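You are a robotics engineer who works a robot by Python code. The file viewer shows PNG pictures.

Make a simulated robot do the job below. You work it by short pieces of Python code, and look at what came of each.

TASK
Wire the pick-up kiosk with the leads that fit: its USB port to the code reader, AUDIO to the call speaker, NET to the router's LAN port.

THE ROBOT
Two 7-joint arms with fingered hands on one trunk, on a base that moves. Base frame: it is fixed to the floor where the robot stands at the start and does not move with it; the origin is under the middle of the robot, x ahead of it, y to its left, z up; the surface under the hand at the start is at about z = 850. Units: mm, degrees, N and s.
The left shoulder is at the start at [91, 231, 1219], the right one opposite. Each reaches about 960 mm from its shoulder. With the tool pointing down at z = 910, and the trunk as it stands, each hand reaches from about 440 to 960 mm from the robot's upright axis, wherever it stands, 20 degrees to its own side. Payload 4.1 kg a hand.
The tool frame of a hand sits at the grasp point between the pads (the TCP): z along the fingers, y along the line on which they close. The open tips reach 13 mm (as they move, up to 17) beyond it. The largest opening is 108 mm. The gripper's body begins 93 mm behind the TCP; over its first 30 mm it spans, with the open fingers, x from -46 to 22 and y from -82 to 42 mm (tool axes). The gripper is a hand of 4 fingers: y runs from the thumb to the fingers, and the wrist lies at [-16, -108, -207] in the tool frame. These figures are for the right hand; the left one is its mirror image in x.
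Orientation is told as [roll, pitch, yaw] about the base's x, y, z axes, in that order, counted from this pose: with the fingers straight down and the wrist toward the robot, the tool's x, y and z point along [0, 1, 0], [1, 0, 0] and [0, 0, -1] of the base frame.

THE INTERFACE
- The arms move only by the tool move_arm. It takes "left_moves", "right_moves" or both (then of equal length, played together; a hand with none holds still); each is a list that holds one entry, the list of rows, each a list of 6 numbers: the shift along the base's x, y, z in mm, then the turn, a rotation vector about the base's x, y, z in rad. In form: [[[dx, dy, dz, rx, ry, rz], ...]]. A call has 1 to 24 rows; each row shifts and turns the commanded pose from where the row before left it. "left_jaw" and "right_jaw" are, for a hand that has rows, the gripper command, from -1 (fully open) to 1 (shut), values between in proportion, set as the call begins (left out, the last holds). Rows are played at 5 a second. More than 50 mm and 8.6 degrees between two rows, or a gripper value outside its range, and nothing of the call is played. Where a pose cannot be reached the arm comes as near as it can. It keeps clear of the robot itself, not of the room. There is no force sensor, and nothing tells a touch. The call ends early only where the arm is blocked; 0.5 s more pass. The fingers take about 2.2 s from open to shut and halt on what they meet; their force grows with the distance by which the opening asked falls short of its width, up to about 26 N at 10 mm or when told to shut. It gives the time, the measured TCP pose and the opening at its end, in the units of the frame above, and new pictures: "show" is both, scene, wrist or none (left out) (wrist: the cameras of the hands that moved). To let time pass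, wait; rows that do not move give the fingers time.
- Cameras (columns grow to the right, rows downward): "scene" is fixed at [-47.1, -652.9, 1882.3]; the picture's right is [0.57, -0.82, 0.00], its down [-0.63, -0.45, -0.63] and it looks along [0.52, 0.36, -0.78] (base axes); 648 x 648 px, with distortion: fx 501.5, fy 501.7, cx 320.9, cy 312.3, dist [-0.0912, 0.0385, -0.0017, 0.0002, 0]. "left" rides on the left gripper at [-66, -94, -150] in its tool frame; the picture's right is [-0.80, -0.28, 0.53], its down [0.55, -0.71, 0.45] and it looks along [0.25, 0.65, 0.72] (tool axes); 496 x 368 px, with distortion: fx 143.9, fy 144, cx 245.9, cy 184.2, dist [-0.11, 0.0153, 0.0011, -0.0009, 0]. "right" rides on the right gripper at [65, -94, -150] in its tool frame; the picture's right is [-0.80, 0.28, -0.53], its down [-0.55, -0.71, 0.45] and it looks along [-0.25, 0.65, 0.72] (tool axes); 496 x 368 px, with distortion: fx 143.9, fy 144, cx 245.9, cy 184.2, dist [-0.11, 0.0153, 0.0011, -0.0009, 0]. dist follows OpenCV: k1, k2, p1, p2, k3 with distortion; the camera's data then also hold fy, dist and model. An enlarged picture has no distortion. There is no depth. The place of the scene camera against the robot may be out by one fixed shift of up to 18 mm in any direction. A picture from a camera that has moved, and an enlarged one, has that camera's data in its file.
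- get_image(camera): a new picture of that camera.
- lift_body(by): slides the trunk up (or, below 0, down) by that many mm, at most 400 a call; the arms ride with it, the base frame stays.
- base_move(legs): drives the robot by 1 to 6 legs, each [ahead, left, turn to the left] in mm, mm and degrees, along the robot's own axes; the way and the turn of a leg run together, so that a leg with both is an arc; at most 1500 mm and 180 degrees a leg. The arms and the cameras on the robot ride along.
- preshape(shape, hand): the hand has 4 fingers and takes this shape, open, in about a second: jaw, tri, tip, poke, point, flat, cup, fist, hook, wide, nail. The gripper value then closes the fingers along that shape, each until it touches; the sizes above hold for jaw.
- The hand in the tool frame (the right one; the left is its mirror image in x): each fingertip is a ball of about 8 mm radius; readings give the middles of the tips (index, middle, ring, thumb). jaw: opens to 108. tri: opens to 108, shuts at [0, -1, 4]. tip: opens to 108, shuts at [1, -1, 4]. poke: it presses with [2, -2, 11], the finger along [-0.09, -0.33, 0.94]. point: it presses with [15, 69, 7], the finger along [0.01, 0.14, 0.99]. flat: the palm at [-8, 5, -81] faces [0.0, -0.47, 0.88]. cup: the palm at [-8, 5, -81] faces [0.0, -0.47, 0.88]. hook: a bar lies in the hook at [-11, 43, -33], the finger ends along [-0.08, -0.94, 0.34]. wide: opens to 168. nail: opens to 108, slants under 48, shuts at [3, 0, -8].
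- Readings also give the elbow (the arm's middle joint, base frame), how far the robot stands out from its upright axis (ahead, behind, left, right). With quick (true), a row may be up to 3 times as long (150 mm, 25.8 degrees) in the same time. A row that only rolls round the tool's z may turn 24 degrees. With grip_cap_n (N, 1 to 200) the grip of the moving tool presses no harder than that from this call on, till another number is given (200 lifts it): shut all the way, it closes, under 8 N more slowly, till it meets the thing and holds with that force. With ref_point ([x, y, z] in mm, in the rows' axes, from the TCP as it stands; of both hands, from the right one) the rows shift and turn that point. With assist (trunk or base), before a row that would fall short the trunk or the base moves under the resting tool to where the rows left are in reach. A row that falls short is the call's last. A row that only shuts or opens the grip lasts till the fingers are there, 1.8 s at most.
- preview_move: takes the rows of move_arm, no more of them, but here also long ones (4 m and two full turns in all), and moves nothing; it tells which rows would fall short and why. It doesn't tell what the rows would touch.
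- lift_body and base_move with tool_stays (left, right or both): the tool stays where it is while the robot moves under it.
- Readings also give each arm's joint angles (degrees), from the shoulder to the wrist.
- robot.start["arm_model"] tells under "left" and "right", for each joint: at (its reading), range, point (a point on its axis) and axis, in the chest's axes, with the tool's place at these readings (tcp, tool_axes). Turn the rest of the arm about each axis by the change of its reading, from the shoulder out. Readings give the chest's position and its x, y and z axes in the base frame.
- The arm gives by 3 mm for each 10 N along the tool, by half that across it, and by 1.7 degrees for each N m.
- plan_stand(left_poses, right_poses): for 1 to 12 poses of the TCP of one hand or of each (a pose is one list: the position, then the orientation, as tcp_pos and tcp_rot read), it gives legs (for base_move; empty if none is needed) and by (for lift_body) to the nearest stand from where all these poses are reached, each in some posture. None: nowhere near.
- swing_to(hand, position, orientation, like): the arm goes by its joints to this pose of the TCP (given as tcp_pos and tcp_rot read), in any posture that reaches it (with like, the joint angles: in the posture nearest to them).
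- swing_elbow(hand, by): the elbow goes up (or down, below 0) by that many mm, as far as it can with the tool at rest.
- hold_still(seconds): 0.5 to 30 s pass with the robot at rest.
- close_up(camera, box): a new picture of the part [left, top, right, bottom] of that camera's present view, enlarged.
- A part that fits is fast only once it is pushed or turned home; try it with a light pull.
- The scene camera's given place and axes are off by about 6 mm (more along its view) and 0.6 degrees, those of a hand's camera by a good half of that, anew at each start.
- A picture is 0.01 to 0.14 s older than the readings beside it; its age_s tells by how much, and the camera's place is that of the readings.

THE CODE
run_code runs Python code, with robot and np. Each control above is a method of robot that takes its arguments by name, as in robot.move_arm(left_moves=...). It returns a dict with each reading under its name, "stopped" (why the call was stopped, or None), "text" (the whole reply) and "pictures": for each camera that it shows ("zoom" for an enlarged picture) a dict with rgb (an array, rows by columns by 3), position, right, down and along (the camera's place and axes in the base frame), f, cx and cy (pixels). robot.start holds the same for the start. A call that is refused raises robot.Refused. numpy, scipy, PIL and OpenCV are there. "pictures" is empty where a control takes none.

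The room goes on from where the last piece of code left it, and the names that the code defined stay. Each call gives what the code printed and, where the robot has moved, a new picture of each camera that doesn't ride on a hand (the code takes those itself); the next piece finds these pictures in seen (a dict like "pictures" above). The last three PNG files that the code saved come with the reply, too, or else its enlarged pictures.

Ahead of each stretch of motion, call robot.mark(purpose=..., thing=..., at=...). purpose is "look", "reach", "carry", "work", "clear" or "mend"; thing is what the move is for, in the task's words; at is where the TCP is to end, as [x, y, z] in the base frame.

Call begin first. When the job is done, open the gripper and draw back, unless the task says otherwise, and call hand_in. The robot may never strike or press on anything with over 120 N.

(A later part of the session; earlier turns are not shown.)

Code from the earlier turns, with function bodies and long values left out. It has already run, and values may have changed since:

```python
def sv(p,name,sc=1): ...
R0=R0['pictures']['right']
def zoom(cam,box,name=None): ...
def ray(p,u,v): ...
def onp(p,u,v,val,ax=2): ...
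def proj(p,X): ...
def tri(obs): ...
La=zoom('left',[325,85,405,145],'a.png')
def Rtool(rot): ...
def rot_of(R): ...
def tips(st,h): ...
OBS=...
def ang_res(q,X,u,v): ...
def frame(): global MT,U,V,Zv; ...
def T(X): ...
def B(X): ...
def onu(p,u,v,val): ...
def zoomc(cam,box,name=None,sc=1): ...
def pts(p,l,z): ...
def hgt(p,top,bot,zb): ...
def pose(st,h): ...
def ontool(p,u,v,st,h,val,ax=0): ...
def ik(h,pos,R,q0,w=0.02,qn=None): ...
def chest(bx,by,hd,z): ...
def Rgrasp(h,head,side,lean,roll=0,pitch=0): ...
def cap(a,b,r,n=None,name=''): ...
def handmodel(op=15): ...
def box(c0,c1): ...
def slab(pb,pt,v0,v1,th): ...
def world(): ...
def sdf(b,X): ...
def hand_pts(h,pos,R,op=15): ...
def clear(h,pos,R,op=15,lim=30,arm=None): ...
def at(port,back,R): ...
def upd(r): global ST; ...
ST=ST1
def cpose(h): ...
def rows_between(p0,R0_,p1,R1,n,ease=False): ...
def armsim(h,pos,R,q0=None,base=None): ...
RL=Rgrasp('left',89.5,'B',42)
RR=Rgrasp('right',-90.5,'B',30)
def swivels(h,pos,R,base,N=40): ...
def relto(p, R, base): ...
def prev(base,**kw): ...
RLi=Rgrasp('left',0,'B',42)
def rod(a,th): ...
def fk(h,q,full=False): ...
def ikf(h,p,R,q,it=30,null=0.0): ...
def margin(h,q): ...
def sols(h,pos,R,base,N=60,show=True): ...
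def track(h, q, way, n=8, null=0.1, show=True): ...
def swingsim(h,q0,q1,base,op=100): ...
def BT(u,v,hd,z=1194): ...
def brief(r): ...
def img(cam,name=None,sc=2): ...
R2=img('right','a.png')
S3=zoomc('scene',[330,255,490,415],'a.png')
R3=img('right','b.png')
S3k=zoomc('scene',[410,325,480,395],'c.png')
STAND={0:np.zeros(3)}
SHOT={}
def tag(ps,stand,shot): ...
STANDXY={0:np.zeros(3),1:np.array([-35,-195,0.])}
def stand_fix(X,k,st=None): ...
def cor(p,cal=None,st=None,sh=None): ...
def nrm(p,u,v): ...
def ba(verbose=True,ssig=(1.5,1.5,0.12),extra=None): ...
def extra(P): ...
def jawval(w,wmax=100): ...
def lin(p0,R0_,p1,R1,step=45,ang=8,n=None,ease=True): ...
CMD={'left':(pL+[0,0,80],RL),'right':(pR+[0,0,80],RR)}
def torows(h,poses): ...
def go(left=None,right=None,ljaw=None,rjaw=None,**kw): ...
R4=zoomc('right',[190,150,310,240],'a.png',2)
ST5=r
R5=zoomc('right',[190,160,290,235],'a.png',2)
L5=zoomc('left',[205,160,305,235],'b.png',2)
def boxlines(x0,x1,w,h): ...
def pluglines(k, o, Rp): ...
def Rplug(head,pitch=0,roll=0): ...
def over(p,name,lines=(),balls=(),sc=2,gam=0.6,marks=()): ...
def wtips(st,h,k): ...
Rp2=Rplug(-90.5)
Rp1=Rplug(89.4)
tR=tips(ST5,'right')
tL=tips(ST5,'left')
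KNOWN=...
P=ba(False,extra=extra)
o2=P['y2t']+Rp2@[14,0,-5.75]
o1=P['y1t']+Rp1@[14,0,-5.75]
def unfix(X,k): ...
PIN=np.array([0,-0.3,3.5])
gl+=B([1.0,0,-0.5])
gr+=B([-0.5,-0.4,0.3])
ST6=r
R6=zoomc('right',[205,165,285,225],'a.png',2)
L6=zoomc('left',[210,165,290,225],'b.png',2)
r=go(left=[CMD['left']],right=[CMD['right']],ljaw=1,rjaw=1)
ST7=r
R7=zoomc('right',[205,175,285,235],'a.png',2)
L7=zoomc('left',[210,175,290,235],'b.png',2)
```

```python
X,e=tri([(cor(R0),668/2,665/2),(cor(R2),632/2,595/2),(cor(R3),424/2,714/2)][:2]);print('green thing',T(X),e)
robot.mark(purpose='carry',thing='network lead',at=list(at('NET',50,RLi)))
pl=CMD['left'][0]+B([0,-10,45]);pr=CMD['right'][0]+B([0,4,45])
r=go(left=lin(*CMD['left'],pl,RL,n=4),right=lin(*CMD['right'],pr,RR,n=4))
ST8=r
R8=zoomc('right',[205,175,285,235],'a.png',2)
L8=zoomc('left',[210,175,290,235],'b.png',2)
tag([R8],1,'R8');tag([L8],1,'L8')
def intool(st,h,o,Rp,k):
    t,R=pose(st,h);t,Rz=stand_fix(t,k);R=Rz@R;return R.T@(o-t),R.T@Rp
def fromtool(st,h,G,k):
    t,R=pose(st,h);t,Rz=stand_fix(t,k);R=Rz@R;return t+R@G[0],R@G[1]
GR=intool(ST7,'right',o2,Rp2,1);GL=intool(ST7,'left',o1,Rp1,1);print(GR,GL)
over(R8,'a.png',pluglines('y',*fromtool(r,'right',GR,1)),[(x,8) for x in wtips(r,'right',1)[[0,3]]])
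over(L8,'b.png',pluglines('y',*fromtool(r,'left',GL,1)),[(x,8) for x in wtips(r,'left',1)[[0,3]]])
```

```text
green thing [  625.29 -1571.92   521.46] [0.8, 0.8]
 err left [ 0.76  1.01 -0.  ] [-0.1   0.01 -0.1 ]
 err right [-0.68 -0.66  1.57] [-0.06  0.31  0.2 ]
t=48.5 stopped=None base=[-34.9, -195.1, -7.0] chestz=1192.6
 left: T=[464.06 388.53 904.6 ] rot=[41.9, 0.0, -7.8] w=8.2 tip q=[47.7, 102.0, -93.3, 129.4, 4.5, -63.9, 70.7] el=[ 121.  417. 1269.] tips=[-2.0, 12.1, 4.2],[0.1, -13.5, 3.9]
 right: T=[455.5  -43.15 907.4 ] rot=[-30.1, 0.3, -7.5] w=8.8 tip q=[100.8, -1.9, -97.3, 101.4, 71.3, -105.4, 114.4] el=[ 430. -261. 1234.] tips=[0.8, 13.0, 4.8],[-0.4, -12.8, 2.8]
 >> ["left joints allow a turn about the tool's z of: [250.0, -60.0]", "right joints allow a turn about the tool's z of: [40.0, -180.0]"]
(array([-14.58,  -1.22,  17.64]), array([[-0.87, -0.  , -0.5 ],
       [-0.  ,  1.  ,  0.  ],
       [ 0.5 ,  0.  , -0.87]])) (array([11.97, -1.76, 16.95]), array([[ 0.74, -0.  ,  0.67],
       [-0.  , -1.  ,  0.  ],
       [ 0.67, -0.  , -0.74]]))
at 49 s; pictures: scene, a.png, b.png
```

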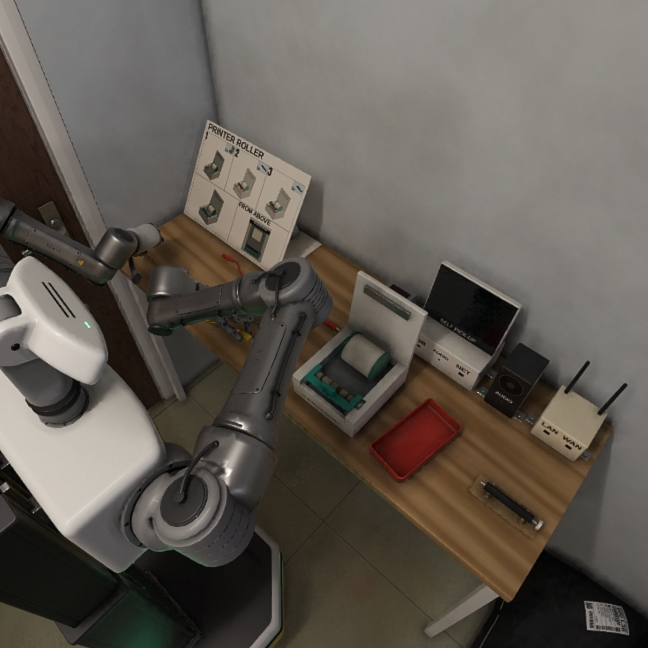

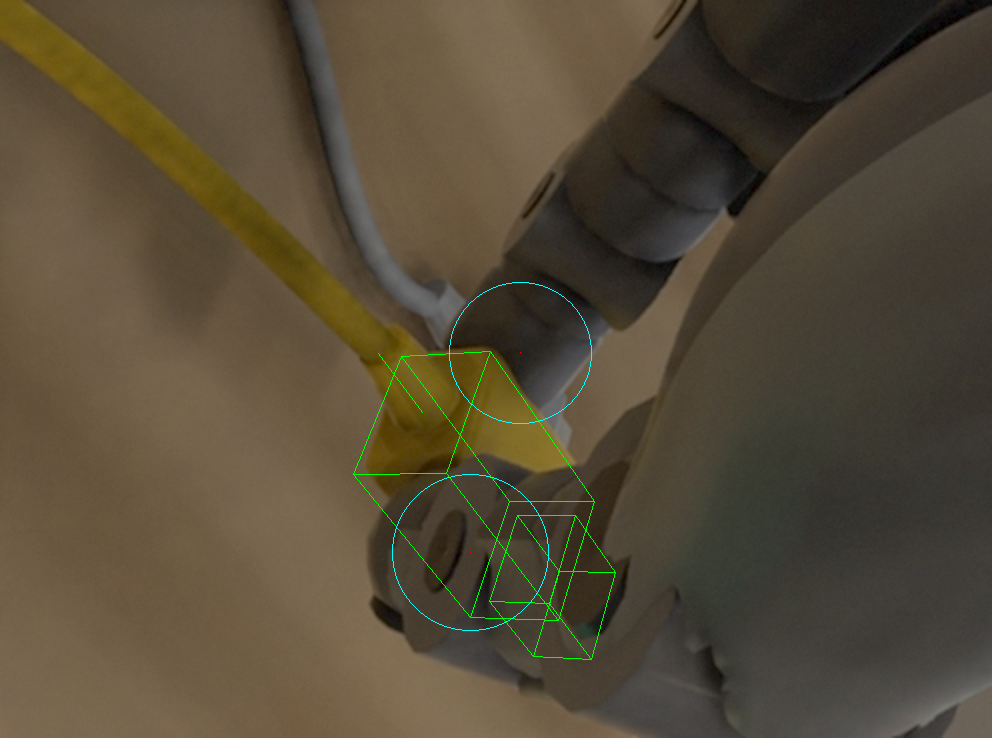

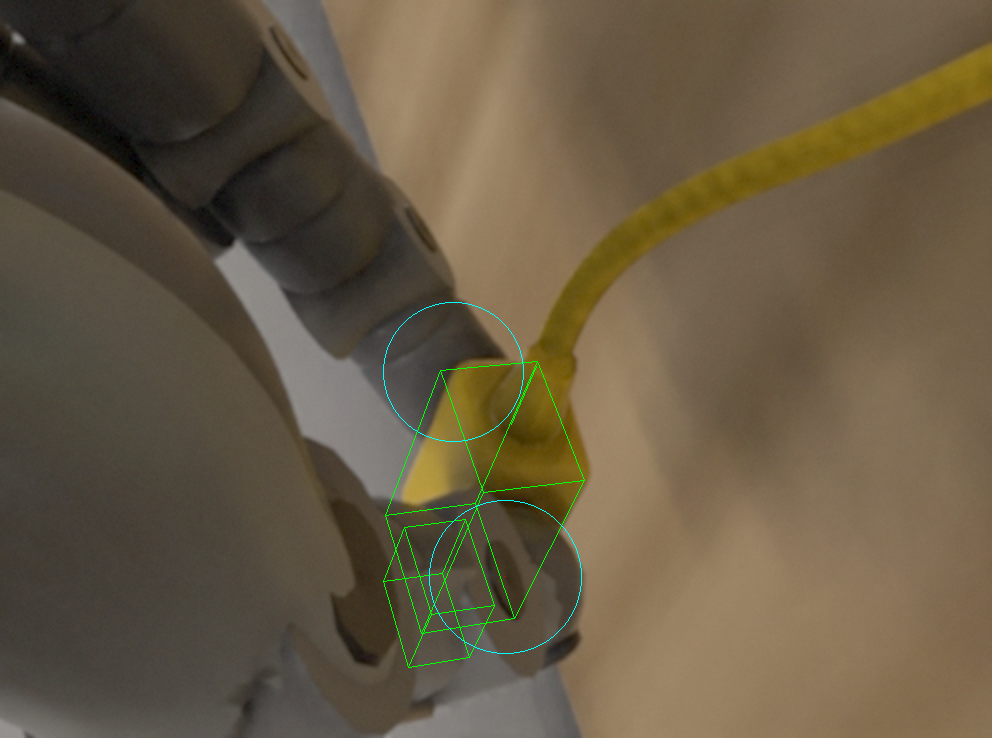

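```python
def ss(s): s=np.clip(s,0,1);return s*s*(3-2*s)
def base_now(): return (*ST['robot x, y, heading'],ST['chest position'][2])
def pvw(left=None,right=None):
    a={};n=max(len(left or []),len(right or []))
    for h,l in (('left',left),('right',right)):
        if l: l=list(l)+[l[-1]]*(n-len(l));a[h+'_moves']=[torows(h,l)]
    for k,v in a.items():
        v=np.array(v[0]);print(k,'max step',np.linalg.norm(v[:,:3],axis=1).max().round(1),np.degrees(np.linalg.norm(v[:,3:],axis=1).max()).round(1))
    print(robot.preview_move(**a)['text'].split('\n')[0])
N=18;Lp=[];Rp_=[]
a0=T(CMD['left'][0]);b0=T(CMD['right'][0]);a1_=np.array([540,-87,1135.]);b1_=np.array([540,-309,1135.])
for s in np.linspace(0,1,N+1)[1:]:
    e=ss(s);ez=1-(1-s)**2*(1+0.8*s)
    Lp.append((B(a0+(a1_-a0)*[e,e,ez]),Rgrasp('left',89.5*(1-e),'B',42)))
    Rp_.append((B(b0+(b1_-b0)*[e,e,ez]),Rgrasp('right',-90.5*(1-e),'B',30)))
for i in range(0,N,2):
    n1,X1,r1_=hand_pts('left',*Lp[i]);n2,X2,r2_=hand_pts('right',*Rp_[i])
    d=np.linalg.norm(X1[:,None]-X2[None],axis=2)-r1_[:,None]-r2_[None]
    print(i,T(Lp[i][0]).round(),T(Rp_[i][0]).round(),'hand gap',d.min().round(),clear('left',*Lp[i],lim=50),clear('right',*Rp_[i],lim=50))
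bn=base_now()
for h,l in (('left',Lp),('right',Rp_)):
    track(h,ST[h+'_joint angles'],[(*CMD[h],bn)]+[(*x,bn) for x in l[2::3]],n=3)
pvw(Lp,Rp_)
```

```text
0 [464. 383. 920.] [457. -45. 922.] hand gap 94.0 [] []
2 [469. 352. 954.] [462. -62. 955.] hand gap 103.0 [] []
4 [478. 298. 988.] [472. -93. 989.] hand gap 127.0 [] []
6 [ 489.  228. 1022.] [ 484. -132. 1023.] hand gap 168.0 [] []
8 [ 502.  150. 1054.] [ 498. -176. 1055.] hand gap 173.0 [] []
10 [ 514.   72. 1083.] [ 512. -219. 1083.] hand gap 151.0 [] []
12 [ 526.    3. 1107.] [ 524. -259. 1107.] hand gap 137.0 [] []
14 [ 534.  -52. 1124.] [ 534. -289. 1124.] hand gap 130.0 [] []
16 [ 539.  -83. 1134.] [ 539. -307. 1134.] hand gap 127.0 [] []
   left [ 49. 105. -88. 136.   8. -63.  63.] err 0.0 margin 8 [ 108.  413. 1286.]
   left [ 51. 106. -81. 144.  12. -60.  51.] err 8.2 margin 0 [ 107.  411. 1295.]
   left [ 20.  88. -25. 144.  33. -68.  19.] err 68.4 margin 0 [ 140.  419. 1182.]
   left [  33.   38.   -6.  144.   47. -106.  -20.] err 71.6 margin 0 [296. 250. 965.]
   left [ 44.  39. -14. 144.  58. -97. -21.] err 40.2 margin 0 [ 346.  243. 1016.]
   left [ 49.  41. -18. 142.  63. -91. -22.] err 3.3 margin 0 [ 362.  242. 1042.]
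   right [ 122.    2. -106.  110.   81.  -85.  114.] err 0.0 margin 21 [ 391. -246. 1361.]
   right [ 122.   17. -107.  125.   67.  -81.  105.] err 0.0 margin 19 [ 407. -335. 1404.]
   right [ 116.   38. -106.  138.   48.  -73.   83.] err 0.0 margin 6 [ 414. -484. 1406.]
   right [ 127.   57. -124.  141.   34.  -40.   65.] err 0.0 margin 3 [ 337. -591. 1458.]
   right [ 124.   72. -120.  139.   55.  -24.   24.] err 0.0 margin 4 [ 288. -672. 1434.]
   right [ 119.   77. -110.  138.   80.  -25.   -5.] err 0.0 margin 5 [ 275. -699. 1411.]
left_moves max step 42.9 7.4
right_moves max step 28.0 7.5
left hand would fall short: row 7, 8, 9, 10, 11, 12, 13, 14, 15, 16 (row 7: joint 3, 4 at its end (1 is at the shoulder); short by 20.0 mm and 3.0 degrees; another posture of the arm reaches the last pose; with assist the robot looks for a place from which the rows are in reach)
at 49 s; pictures: scene
```

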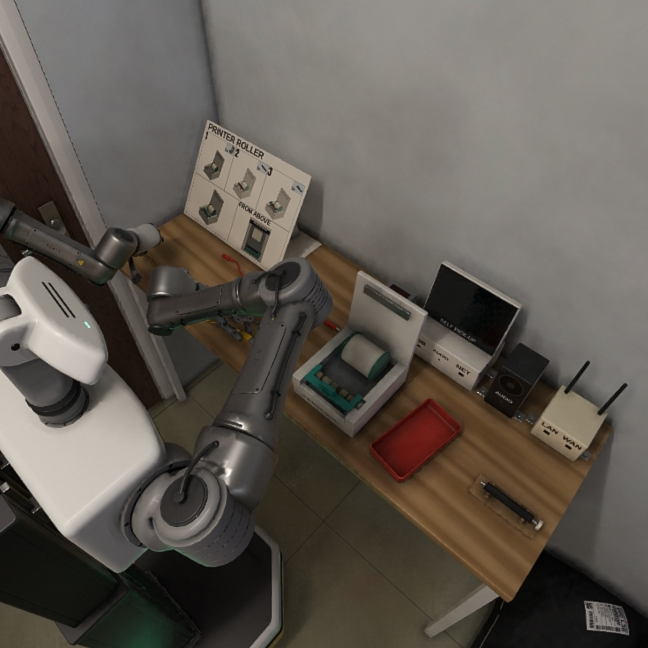

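```python
N=16;Lp=[];Rp_=[]
a0=T(CMD['left'][0]);b0=T(CMD['right'][0]);a1_=np.array([590,-87,925.]);b1_=np.array([590,-309,925.])
for s in np.linspace(0,1,N+1)[1:]:
    e=0.5*ss(s)+0.5*s;eu=1-(1-s)**2
    Lp.append((B(a0+(a1_-a0)*[eu,e,e]),Rgrasp('left',89.5*(1-e),'B',42)))
    Rp_.append((B(b0+(b1_-b0)*[e,e,e]),Rgrasp('right',-90.5*(1-e),'B',30)))
up=np.array([0,0,210.])
for i in range(0,N,3):
    n1,X1,r1_=hand_pts('left',*Lp[i]);n2,X2,r2_=hand_pts('right',*Rp_[i])
    d=np.linalg.norm(X1[:,None]-X2[None],axis=2)-r1_[:,None]-r2_[None]
    print(i,T(Lp[i][0]).round(),T(Rp_[i][0]).round(),'dist',np.linalg.norm(Lp[i][0]-Rp_[i][0]).round(),'hand gap',d.min().round(),clear('left',Lp[i][0]+up,Lp[i][1],lim=60),clear('right',Rp_[i][0]+up,Rp_[i][1],lim=60))
for h,l in (('left',Lp),('right',Rp_)):
    track(h,ST[h+'_joint angles'],[(*CMD[h],bn)]+[(*x,bn) for x in l[3::4]],n=3)
pvw(Lp,Rp_)
```

```text
0 [479. 370. 905.] [461. -52. 907.] dist 423.0 hand gap 98.0 [] []
3 [519. 291. 909.] [483. -97. 910.] dist 389.0 hand gap 133.0 [] []
6 [550. 187. 913.] [ 513. -155.  914.] dist 344.0 hand gap 185.0 [] []
9 [572.  77. 918.] [ 544. -217.  918.] dist 295.0 hand gap 153.0 [] []
12 [586. -21. 922.] [ 571. -272.  922.] dist 252.0 hand gap 133.0 [] []
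15 [590. -87. 925.] [ 590. -309.  925.] dist 222.0 hand gap 126.0 [] []
   left [ 49.  94. -89. 131.   2. -61.  60.] err 0.0 margin 13 [ 163.  413. 1235.]
   left [ 54.  85. -90. 133.  -1. -52.  46.] err 0.0 margin 11 [ 217.  398. 1206.]
   left [ 64.  74. -95. 130.   2. -38.  33.] err 0.0 margin 12 [ 289.  361. 1195.]
   left [ 71.  65. -98. 125.   9. -27.  22.] err 0.0 margin 15 [ 342.  319. 1197.]
   right [ 111.    7. -111.  116.   62.  -85.  111.] err 0.0 margin 23 [ 432. -299. 1313.]
   right [  95.   31. -111.  129.   28.  -79.   83.] err 0.0 margin 15 [ 461. -482. 1257.]
   right [  83.   55. -106.  129.   16.  -47.   48.] err 0.0 margin 14 [ 402. -643. 1232.]
   right [  84.   65. -108.  123.   29.  -19.   18.] err 0.0 margin 16 [ 360. -693. 1255.]
left_moves max step 37.9 7.0
right_moves max step 23.3 7.0
every row is in reach
at 49 s; pictures: scene
```

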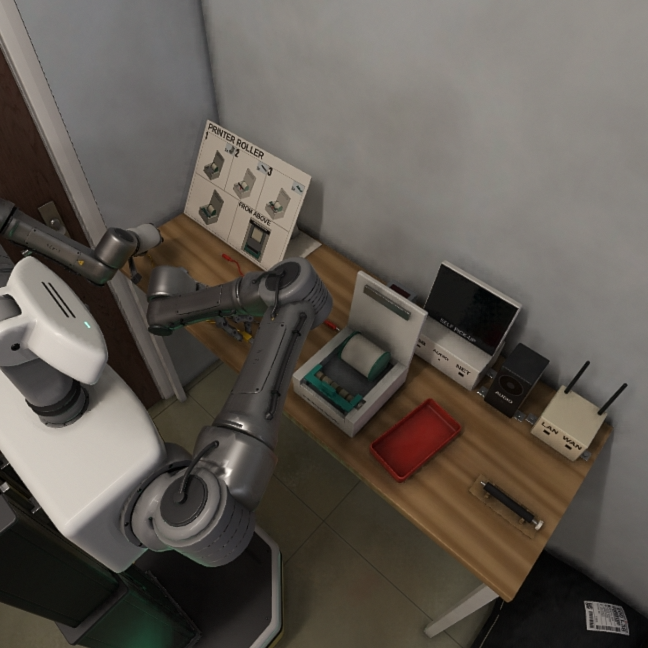

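```python
def lift(by,**kw):
    r=upd(robot.lift_body(by=by,**kw))
    for h in CMD:
        if kw.get('tool_stays') in (h,'both'): continue
        CMD[h]=(CMD[h][0]+[0,0,by],CMD[h][1]);print(' err',h,T(cpose(h)[0]-CMD[h][0]))
    brief(r);return r
r=lift(210)
r=go(left=[(p+up,R) for p,R in Lp],right=[(p+up,R) for p,R in Rp_])
ST9=r
L9=img('left','a.png');R9=img('right','b.png');tag([L9],1,'L9');tag([R9],1,'R9')
```

```text
err left [1.87 1.05 0.7 ]
 err right [-0.14 -1.8  -0.03]
t=51.7 stopped=None base=[-34.9, -195.1, -7.0] chestz=1403.3
 left: T=[ 465.17  388.56 1115.3 ] rot=[41.9, 0.0, -7.8] w=6.8 tip q=[50.9, 102.0, -96.8, 129.5, 4.2, -64.0, 71.2] el=[ 126.  415. 1480.] tips=[-1.0, 12.6, 4.9],[0.5, -13.4, 3.0]
 right: T=[ 456.05  -44.29 1115.8 ] rot=[-30.0, 0.3, -7.5] w=8.8 tip q=[100.8, -1.9, -97.4, 101.4, 71.3, -105.4, 114.5] el=[ 428. -261. 1441.] tips=[0.8, 13.0, 4.8],[-0.4, -12.8, 2.8]
 err left [ 0.45 -2.3   0.8 ] [ 0.01  0.1  -0.  ]
 err right [ 0.11 -4.21 -0.2 ] [ 0.03  0.2  -0.  ]
t=55.5 stopped=None base=[-34.9, -195.1, -7.0] chestz=1402.2
 left: T=[ 590.45  -89.3  1135.8 ] rot=[41.9, 0.0, -97.2] w=8.6 tip q=[73.2, 65.7, -99.8, 125.8, 6.0, -27.3, 25.1] el=[ 342.  316. 1416.] tips=[-0.6, 13.0, 4.0],[-0.1, -12.6, 3.3]
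 right: T=[ 590.11 -313.21 1134.8 ] rot=[-29.8, 0.0, 82.8] w=6.8 tip q=[95.9, 63.0, -124.4, 117.6, -5.7, -9.3, 56.7] el=[ 369. -673. 1516.] tips=[0.0, 12.9, 4.6],[1.4, -11.8, 2.5]
 >> ["left joints allow a turn about the tool's z of: [50.0, -180.0]", "right joints allow a turn about the tool's z of: [160.0, -190.0]"]
at 56 s; pictures: scene, a.png, b.png
```

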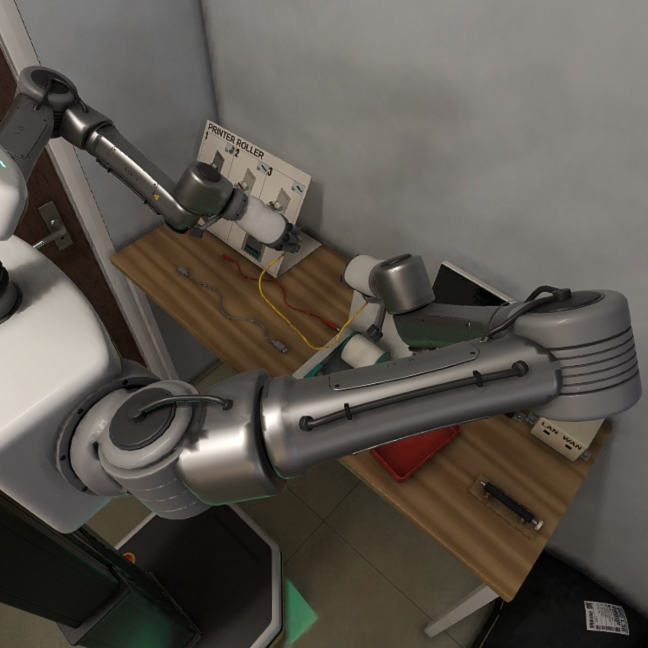

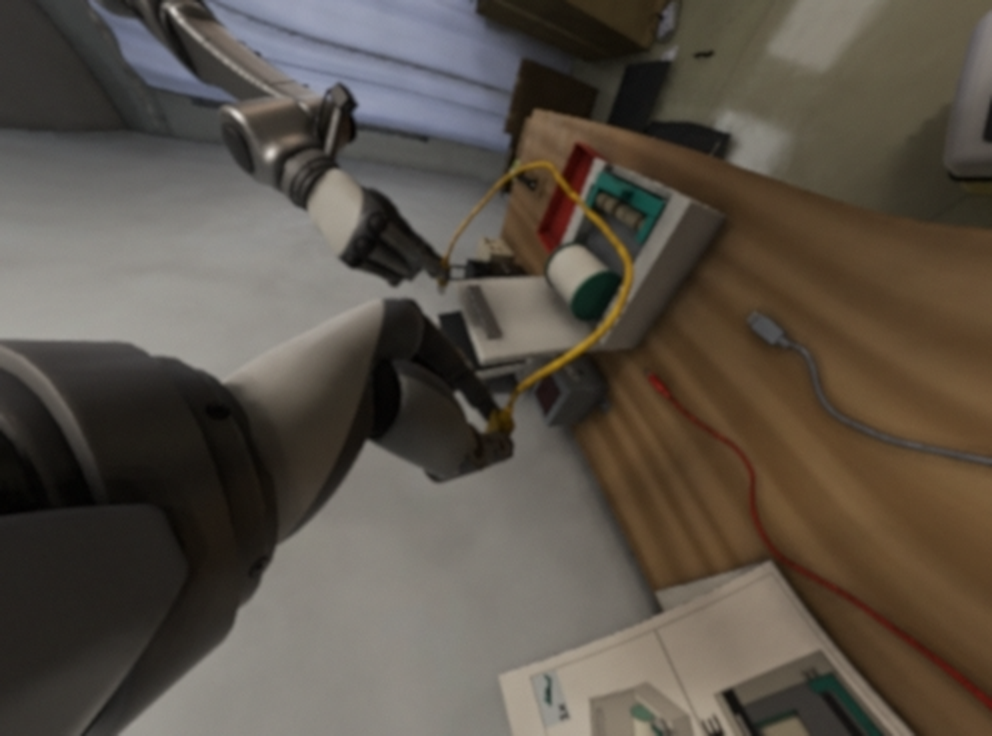

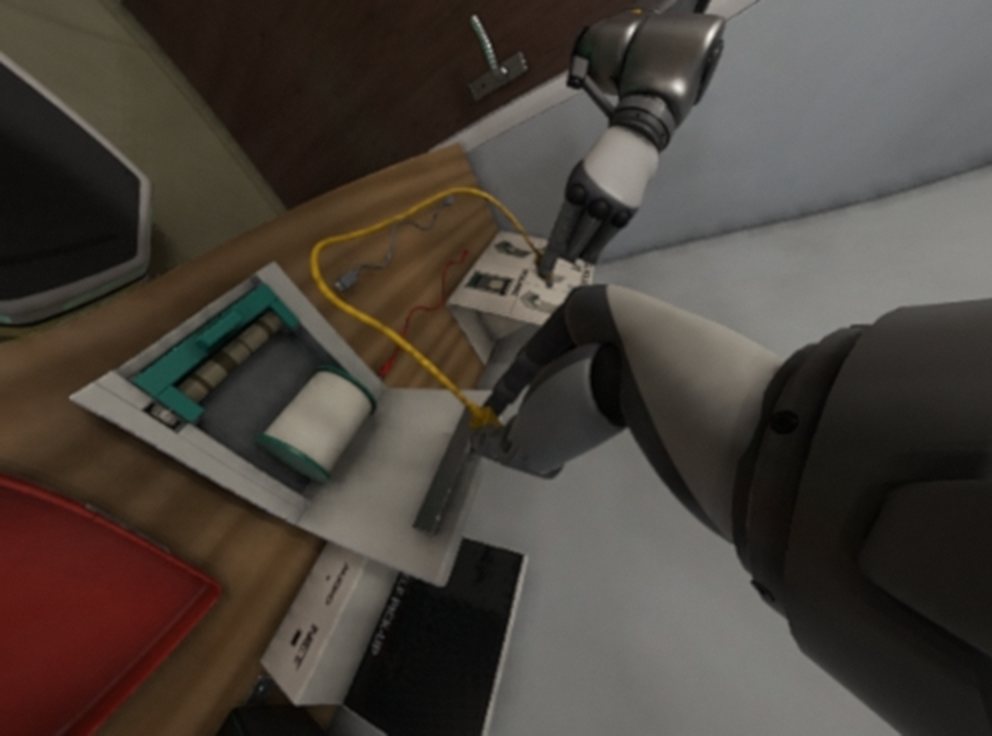

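```python
L9a=zoomc('left',[205,125,335,225],'a.png',2)
R9a=zoomc('right',[115,240,275,360],'b.png',2)
L9b=zoomc('left',[150,75,250,155],'c.png',2)
tag([L9a,L9b],1,'L9');tag([R9a],1,'R9')
```

```text
at 56 s; pictures: a.png, b.png, c.png
```

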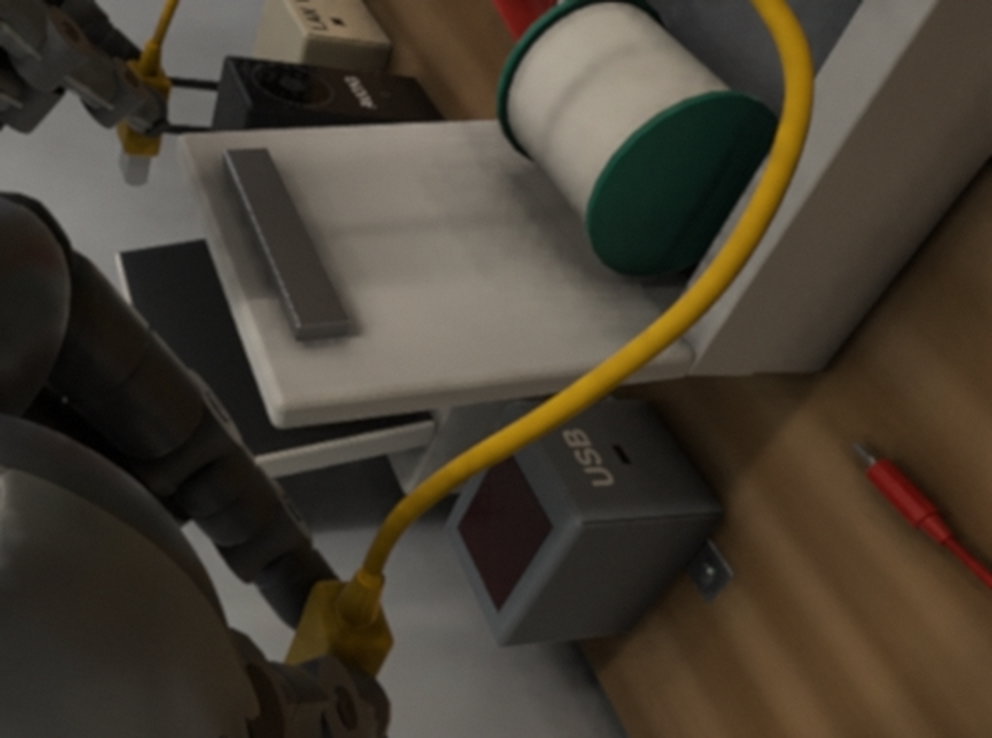

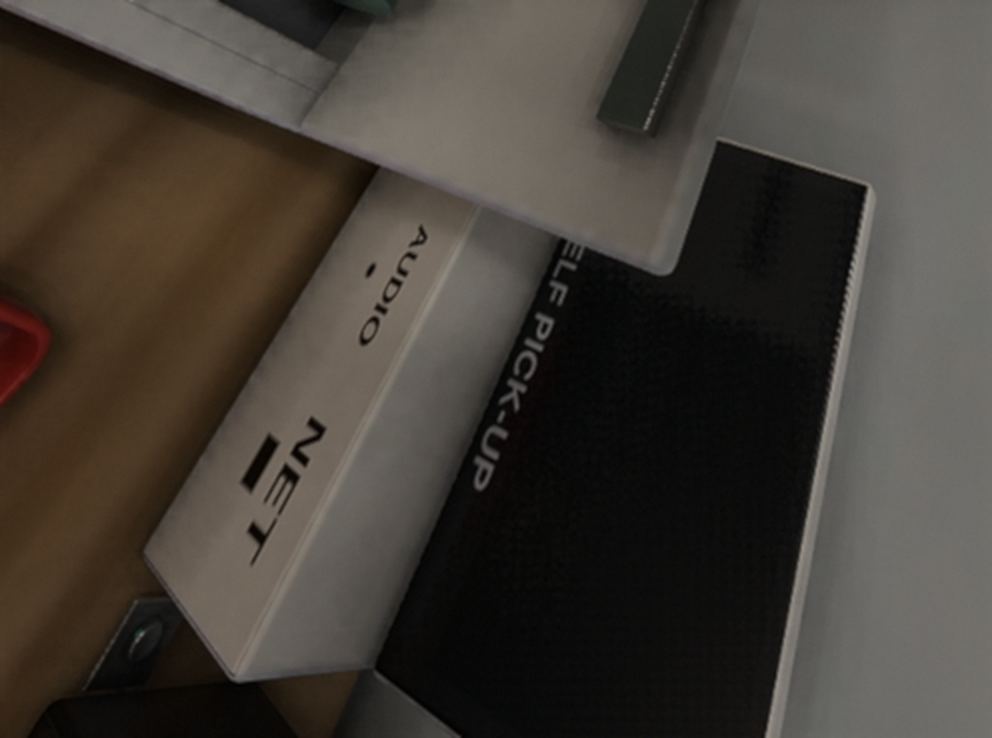

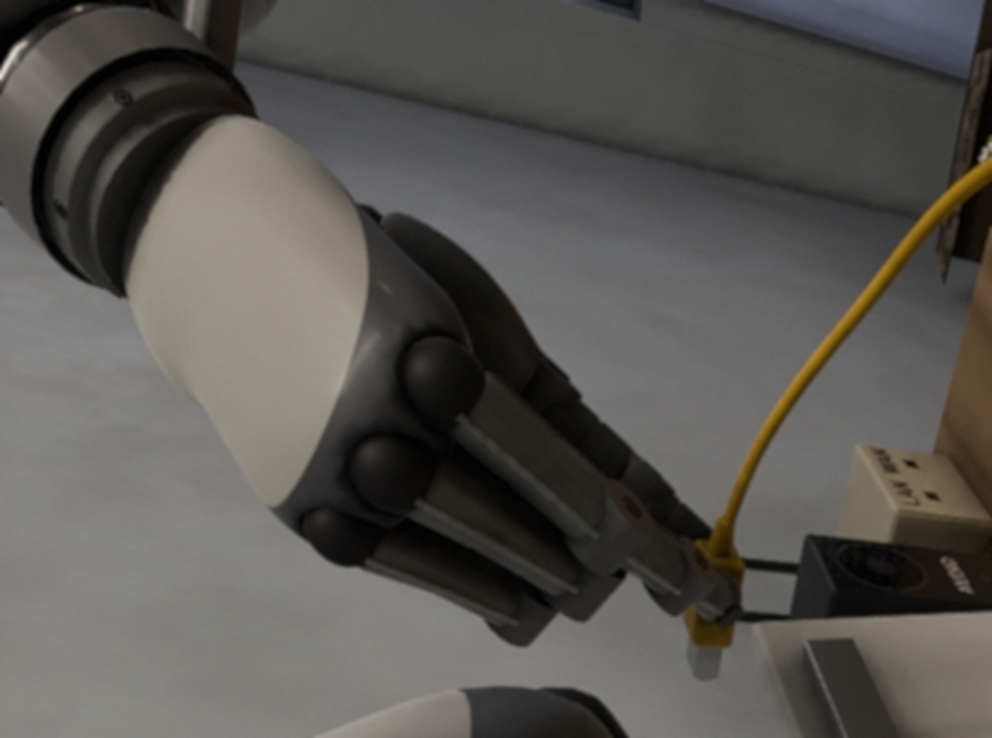

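```python
R9b=zoomc('right',[255,5,375,150],'a.png',2)
R9c=zoomc('right',[260,105,310,150],'b.png',2)
S9=zoomc('scene',[170,160,320,290],'c.png')
tag([R9b,R9c],1,'R9')
```

```text
at 56 s; pictures: a.png, b.png, c.png
```

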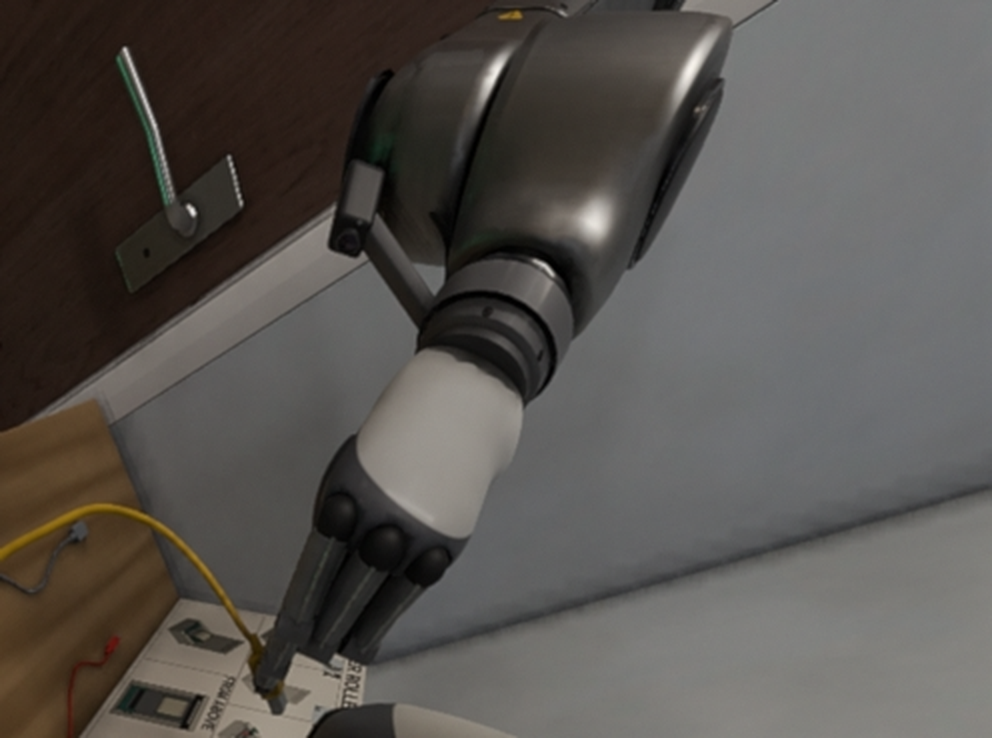

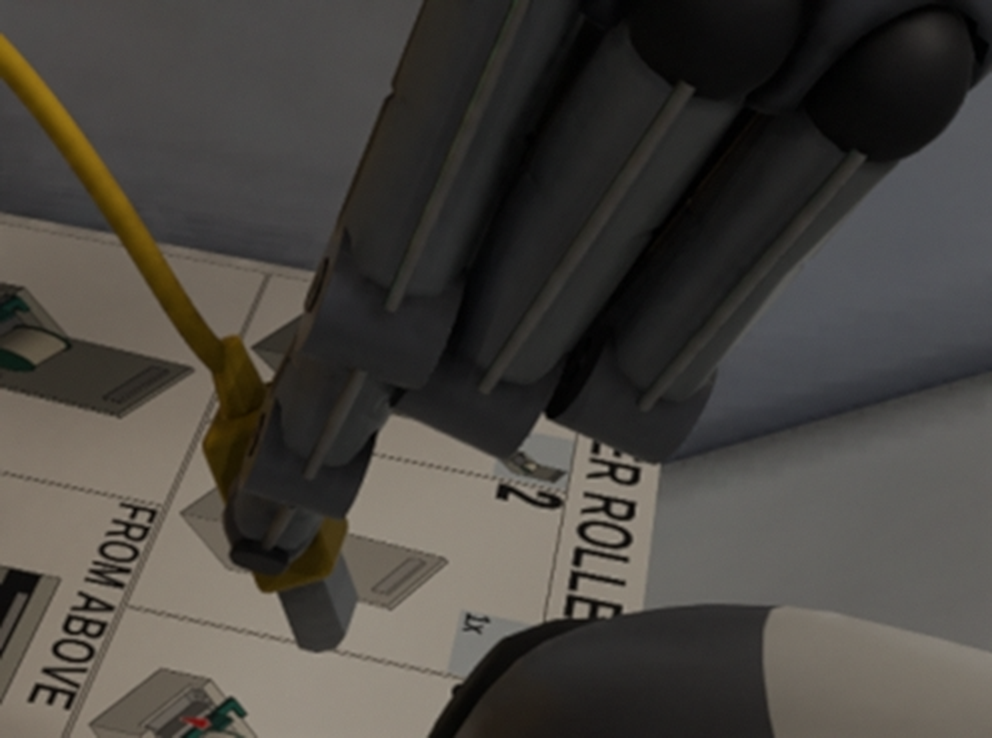

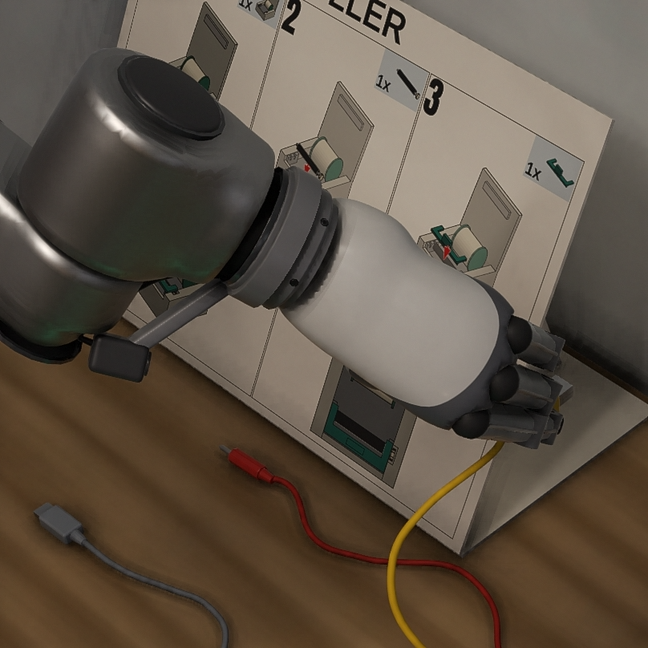

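```python
def add(n,p,u,v,sc=2): OBS.setdefault(n,[]).append((p,(u+.5)/sc-.5,(v+.5)/sc-.5))
add('RD',La,187,275,1);add('RD',L9a,621,455)
for n,uv in dict(rdFTL=(583,522),rdFBL=(724,512),rdBolt=(709,574),rdWinFL=(552,526),rdWinBL=(498,609),rdWinBR=(458,526),lidTL=(277,412),lidTR=(183,137),lidBL=(694,355),r2tip=(857,446),scrTR=(121,256),LAN=(337,21)).items(): add(n,L9a,*uv)
for n,uv in dict(NET=(260,463),AUD=(370,270),kTR=(235,680),scrTL=(867,186),lidTR=(660,268),kBR=(145,552)).items(): add(n,R9a,*uv)
add('kBR',S3k,564,610,1)
add('LAN',L9b,932,496);add('WAN',L9b,911,464)
add('lidBR',R9a,302,128);add('lidBR',S3,310,447,1)
def extra(P):
    z=P['y2t'][2];t={k:T(P[k]) for k in ('NET','AUD','spk','LAN','WAN','RD')}
    e=[(P['y1t'][2]-z)/.5,(P['g1t'][2]-z+2)/.5,(P['g2t'][2]-z+2)/.5,(P['r1'][2]-z+5.5)/.7,(P['r2tip'][2]-z+5.5)/.7,(P['r1tip'][2]-z+5.5)/.7,(z-861.5)/0.7]
    e+=[(t[k][2]-t['NET'][2])/.3 for k in ('AUD','spk','LAN','WAN','RD')]
    return e
P=ba(True,extra=extra)
def handballs(st,h,k,op=15):
    t,R=pose(st,h);t,Rz=stand_fix(t,k);N,X,rr=hand_pts(h,t,Rz@R,op);return [(B(x),r_) for x,r_ in zip(X,rr)]
over(L9b,'a.png',pluglines('y',*fromtool(ST9,'right',GR,1)),handballs(ST9,'right',1)[::2])
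over(R9c,'b.png',pluglines('y',*fromtool(ST9,'left',GL,1)))
over(S9,'c.png',pluglines('y',*fromtool(ST9,'left',GL,1)),handballs(ST9,'left',1)[::2],sc=1.5)
```

```text
{'scene': array([ 9.91,  8.39, -3.86,  0.13,  0.56,  0.05]), 'left': array([ 1.29, -0.71, -5.09, -0.02, -0.08, -0.35]), 'right': array([-1.53,  3.43, -0.49,  0.1 , -0.1 , -0.11])} {0: array([0., 0., 0.]), 1: array([ 2.01, -0.53, -0.04])} cost 61.677129956259016 n 138
y2 [458.51 -55.91 863.42] [0.4, 0.9, 1.0]
g2 [ 513.71 -107.82  858.19] [0.3, 0.7, 0.9]
g1 [512.44 276.78 859.71] [1.3, 0.6, 1.0]
r1 [633.35 229.35 856.52] [1.0, 2.3, 1.5, 0.7]
r2 [ 648.69 -161.57  859.58] [0.8, 1.7, 2.4]
r2tip [ 652.15 -190.07  856.09] [0.3, 1.3, 0.6, 0.4, 1.2]
signC [673.23  64.6  854.52] [2.8, 3.6, 0.9, 1.8]
signB [859.78  59.1  858.77] [1.1, 1.1]
lidTL [ 662.36 -224.68 1089.61] [0.5, 1.5, 0.6, 1.4, 0.8]
lidBL [ 635.59 -224.42  925.52] [1.0, 2.9, 1.3, 1.3, 0.9]
rdBolt [ 756.88 -206.46  852.54] [1.1, 0.5, 0.6]
rdFTL [ 727.98 -220.81  933.22] [1.8, 1.5, 0.7]
rdFBL [ 728.36 -221.28  852.26] [0.5, 0.6, 0.2]
rdWinFL [ 740.33 -229.05  938.73] [0.3, 0.4, 0.2]
rdWinBL [ 808.09 -231.14  937.91] [0.7, 0.2, 0.5, 0.9]
rdWinBR [ 808.64 -286.54  937.2 ] [1.0, 0.4, 0.3, 0.8]
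lidTR [ 662.14 -402.09 1089.19] [0.2, 3.9, 0.6, 3.3, 0.5]
signTL [ 821.24  480.15 1114.24] [2.0, 2.6, 2.4]
signBL [677.76 485.3  852.33] [0.6, 0.7, 0.2]
signTR [ 819.62   62.96 1114.84] [1.9, 0.9, 1.3, 1.0]
LAN [ 719.87 -721.56  893.12] [0.1, 0.6, 0.4, 0.4]
scrTL [ 815.89 -340.62 1080.4 ] [1.7, 0.2, 2.2, 0.4]
scrTR [ 816.44 -535.49 1078.31] [0.9, 2.4, 1.6]
WAN [ 719.7  -773.6   893.12] [0.2, 0.4, 0.2]
spk [ 720.78 -607.68  893.11] [0.4, 0.4]
spkC [ 721.43 -607.51  962.62] [0.1, 0.1]
spkTR [ 722.48 -642.27 1000.33] [0.2, 0.2]
spkTL [ 723.53 -572.66 1001.02] [0.1, 0.1]
rtTL [ 722.79 -694.57  925.32] [0.5, 0.5]
rtTR [ 720.96 -800.78  926.29] [0.1, 0.1]
kTR [ 722.85 -535.65  936.4 ] [1.2, 0.5, 1.6, 0.1]
y2t [459.83 -54.79 861.67] [0.0, 0.2, 0.3, 0.4]
g2t [ 513.78 -108.28  859.34] [1.0, 0.1, 1.1]
y1t [463.99 402.24 862.05] [0.3, 0.2, 0.3]
g1t [513.36 278.6  859.41] [0.2, 0.2]
r1tip [632.71 257.32 855.98] [0.3, 0.3]
y2a [453.8  -79.55 860.3 ] [0.0, 0.0]
y2b [465.19 -79.83 860.03] [0.0, 0.0]
NET [ 722.09 -499.4   893.11] [0.3, 0.4, 0.2]
AUD [ 722.4  -437.62  893.1 ] [0.1, 0.3, 0.3]
prnFL [ 445.52 -223.26  924.22] [0.5, 0.4, 0.8]
prnFR [ 443.54 -401.7   923.85] [0.8, 1.2, 0.8]
RD [ 724.85 -256.75  893.11] [0.2, 0.2]
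kBR [ 725.75 -536.18  852.07] [0.4, 0.4]
lidBR [ 633.54 -402.31  928.99] [0.3, 0.3]
at 56 s; pictures: a.png, b.png, c.png
```

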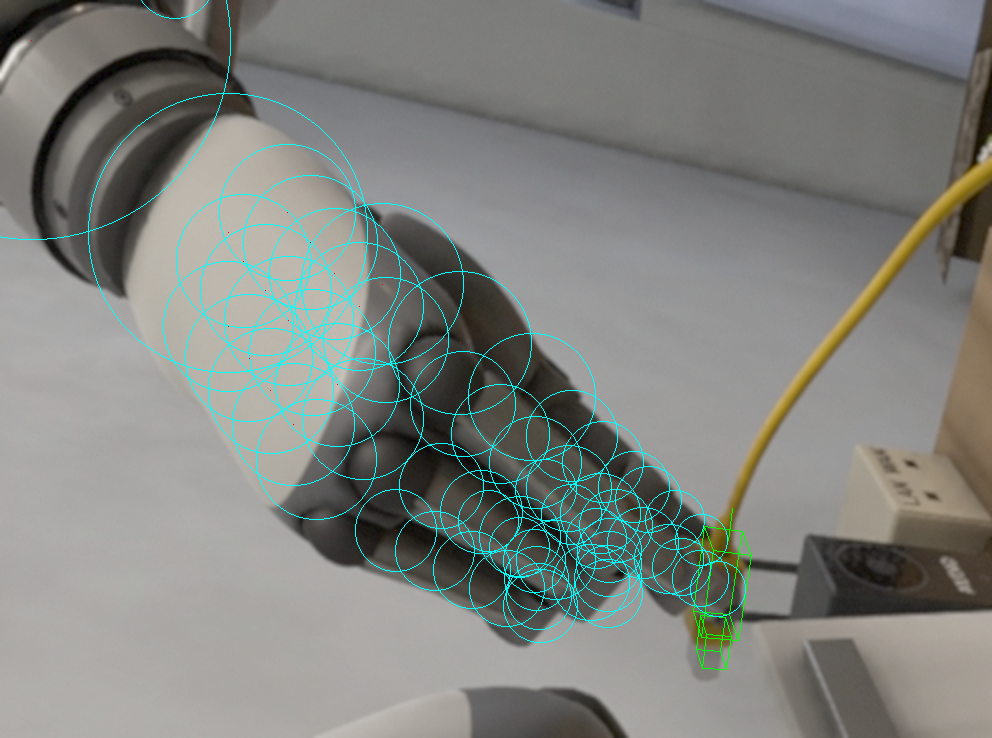

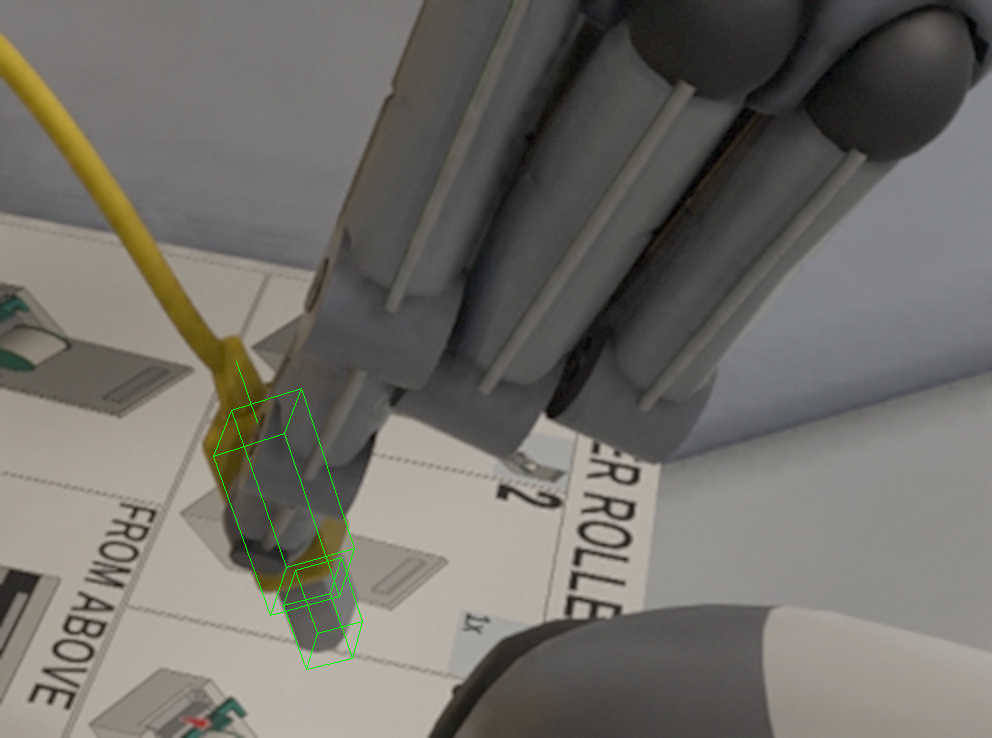

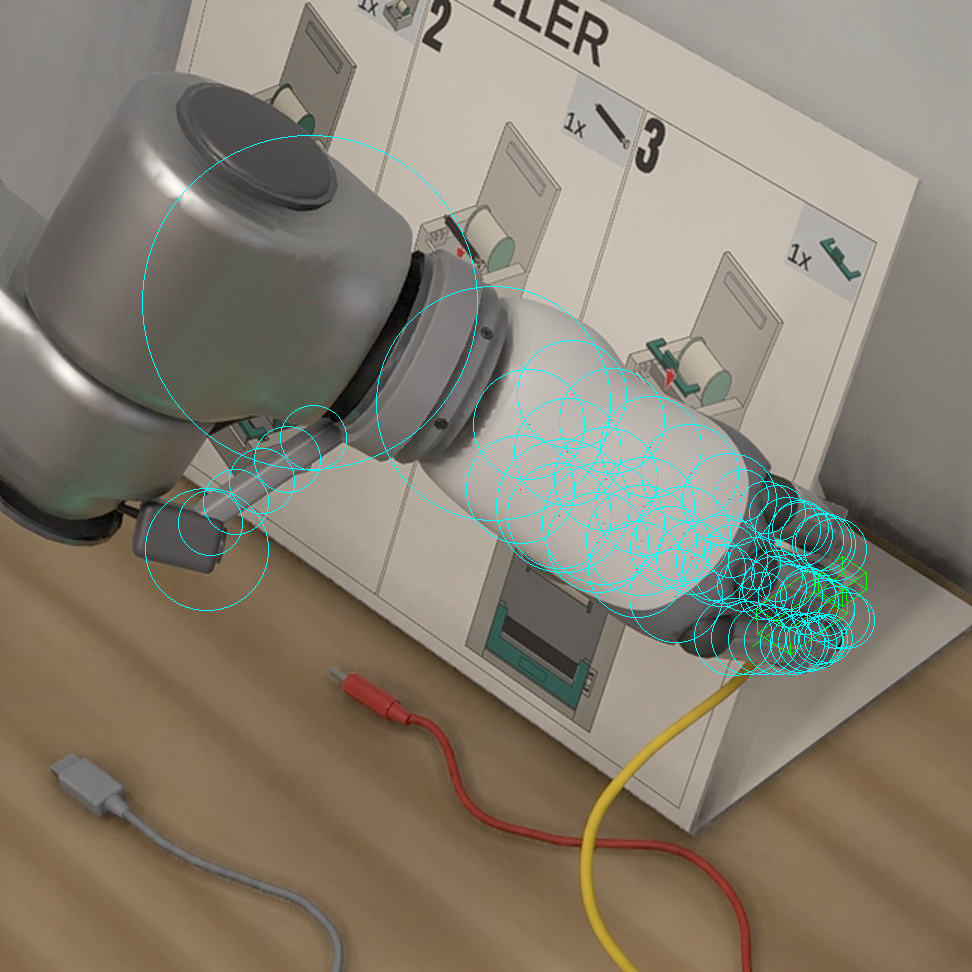

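```python
UF=722.5;ZT=851
def world():
    return dict(table=box((392,-840,800),(875,496,ZT)),prn=box((444,-402,ZT),(642,-223,925)),roll=box((565,-365,ZT),(630,-262,940)),lid=slab((633.5,927),(661,1091),-402.5,-223.5,8),
     kiosk=box((UF,-537,ZT),(843,-338,936)),screen=slab((781,936),(816,1081),-538,-338,12),reader=box((UF+1.5,-296,ZT),(820,-219,937)),
     spk=box((UF-1,-644,ZT),(795,-571,1002)),router=box((UF-2,-802,ZT),(835,-693,927)),tray=box((424,-580,ZT),(626,-450,877)),sign=slab((674,851),(820,1115),62,486,6),wall=box((875,-1500,0),(900,900,2500)),roller=box((510,-810,ZT),(565,-660,880)),lwall=box((-600,535,0),(900,600,2500)))
W=world()
def drive(legs,**kw):
    x0,y0,h0=ST['robot x, y, heading'];r=upd(robot.base_move(legs=legs,**kw));x1,y1,h1=r['robot x, y, heading']
    Rz=rod([0,0,1],np.radians(h1-h0))
    for h in CMD:
        if kw.get('tool_stays') not in (h,'both'): CMD[h]=(Rz@(CMD[h][0]-[x0,y0,0])+[x1,y1,0],Rz@CMD[h][1])
        print(' err',h,T(cpose(h)[0]-CMD[h][0]))
    brief(r);return r
r=drive([[52,-408,0]])
STANDXY[2]=np.array([*r['robot x, y, heading'][:2],0]);STAND[2]=STAND[1].copy()
for h in CMD:
    p,R=cpose(h);print(h,[clear(h,p-[0,0,d],R,lim=45) for d in (70,140,210)])
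```

```text
err left [ 0.05 -2.2   0.7 ]
 err right [-0.39 -3.38  1.  ]
t=59.1 stopped=None base=[-35.5, -609.3, -7.7] chestz=1403.0
 left: T=[ 642.68 -507.55 1135.7 ] rot=[42.2, 0.1, -97.9] w=8.4 tip q=[73.3, 65.7, -99.9, 125.8, 6.0, -27.2, 25.0] el=[ 400. -101. 1416.] tips=[-0.6, 13.0, 4.0],[-0.1, -12.6, 3.3]
 right: T=[ 639.52 -730.71 1136.  ] rot=[-29.7, 0.2, 82.2] w=8.4 tip q=[96.0, 62.9, -124.4, 117.5, -5.6, -9.4, 56.7] el=[  415. -1085.  1515.] tips=[0.2, 14.0, 5.3],[-0.2, -12.2, 2.7]
left [[], [], ['tray:idx=41']]
right [[], [], []]
at 59 s; pictures: scene
```

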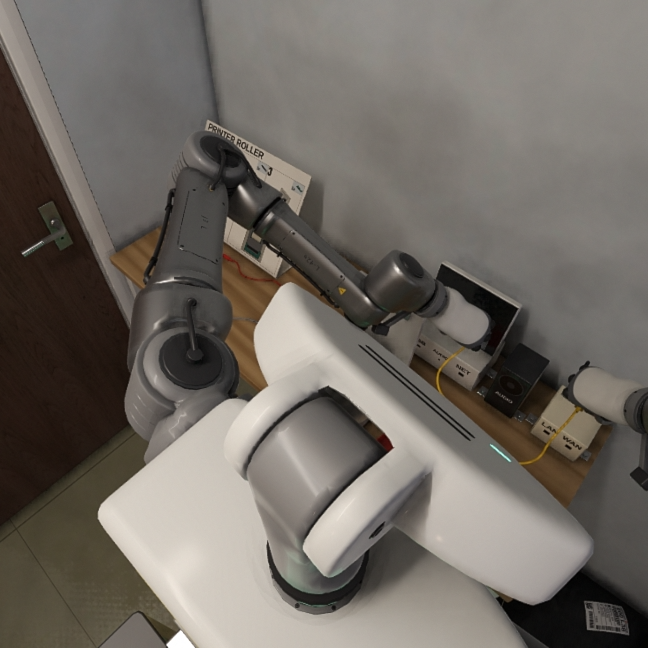

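```python
ST10=ST
L10=img('left');R10=img('right');tag([L10],2,'L10');tag([R10],2,'R10')
def zat(cam,X,half,name=None,sc=2,stand=None,shot=None,ref=None):
    # enlarged picture round world point X, half-size in mm
    p=ref or img(cam)
    if stand is not None: p['stand']=stand
    q=cor(p);c=proj(q,X)[0];d=np.linalg.norm(np.array(X)-q['position'])
    pp=proj(q,[X+half*q['right'],X+half*q['down']]);hx=max(np.linalg.norm(pp-c,axis=1).mean(),6)
    H_,W_=p['rgb'].shape[:2];hy=hx*H_/W_
    bx=[max(0,c[0]-hx),max(0,c[1]-hy),min(W_,c[0]+hx),min(H_,c[1]+hy)]
    z=zoomc(cam,[float(round(b,1)) for b in bx])
    if stand is not None and cam!='scene': tag([z],stand,shot)
    if name: over(z,name,sc=sc,gam=0.75)
    return z
print(proj(cor(L10),[P['NET'],P['LAN'],P['AUD']]),proj(cor(R10),[P['NET'],P['LAN'],P['AUD']]))
L10a=zat('left',P['spk'],190,'a.png',stand=2,shot='L10');R10a=zat('right',P['spk'],190,'b.png',stand=2,shot='R10')
r=lift(-205)
```

```text
[[334.09 222.3 ]
 [290.57 164.13]
 [351.19 246.4 ]] [[215.36 170.2 ]
 [179.29 226.24]
 [222.27 159.66]]
 err left [-0.27 -2.04  2.1 ]
 err right [-0.89 -2.63  2.  ]
t=62.6 stopped=None base=[-35.5, -609.1, -7.7] chestz=1197.9
 left: T=[ 642.36 -507.39  932.1 ] rot=[42.2, 0.1, -97.9] w=9.2 tip q=[73.6, 65.7, -100.0, 125.8, 6.2, -27.2, 25.0] el=[ 400.  -99. 1213.] tips=[-0.6, 13.0, 4.0],[-0.1, -12.6, 3.3]
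 right: T=[ 639.03 -729.96  932.  ] rot=[-29.8, 0.2, 82.2] w=8.5 tip q=[96.2, 62.8, -124.5, 117.4, -5.7, -9.2, 57.0] el=[  417. -1086.  1308.] tips=[0.2, 14.0, 5.3],[-0.2, -12.2, 2.7]
at 63 s; pictures: scene, a.png, b.png
```

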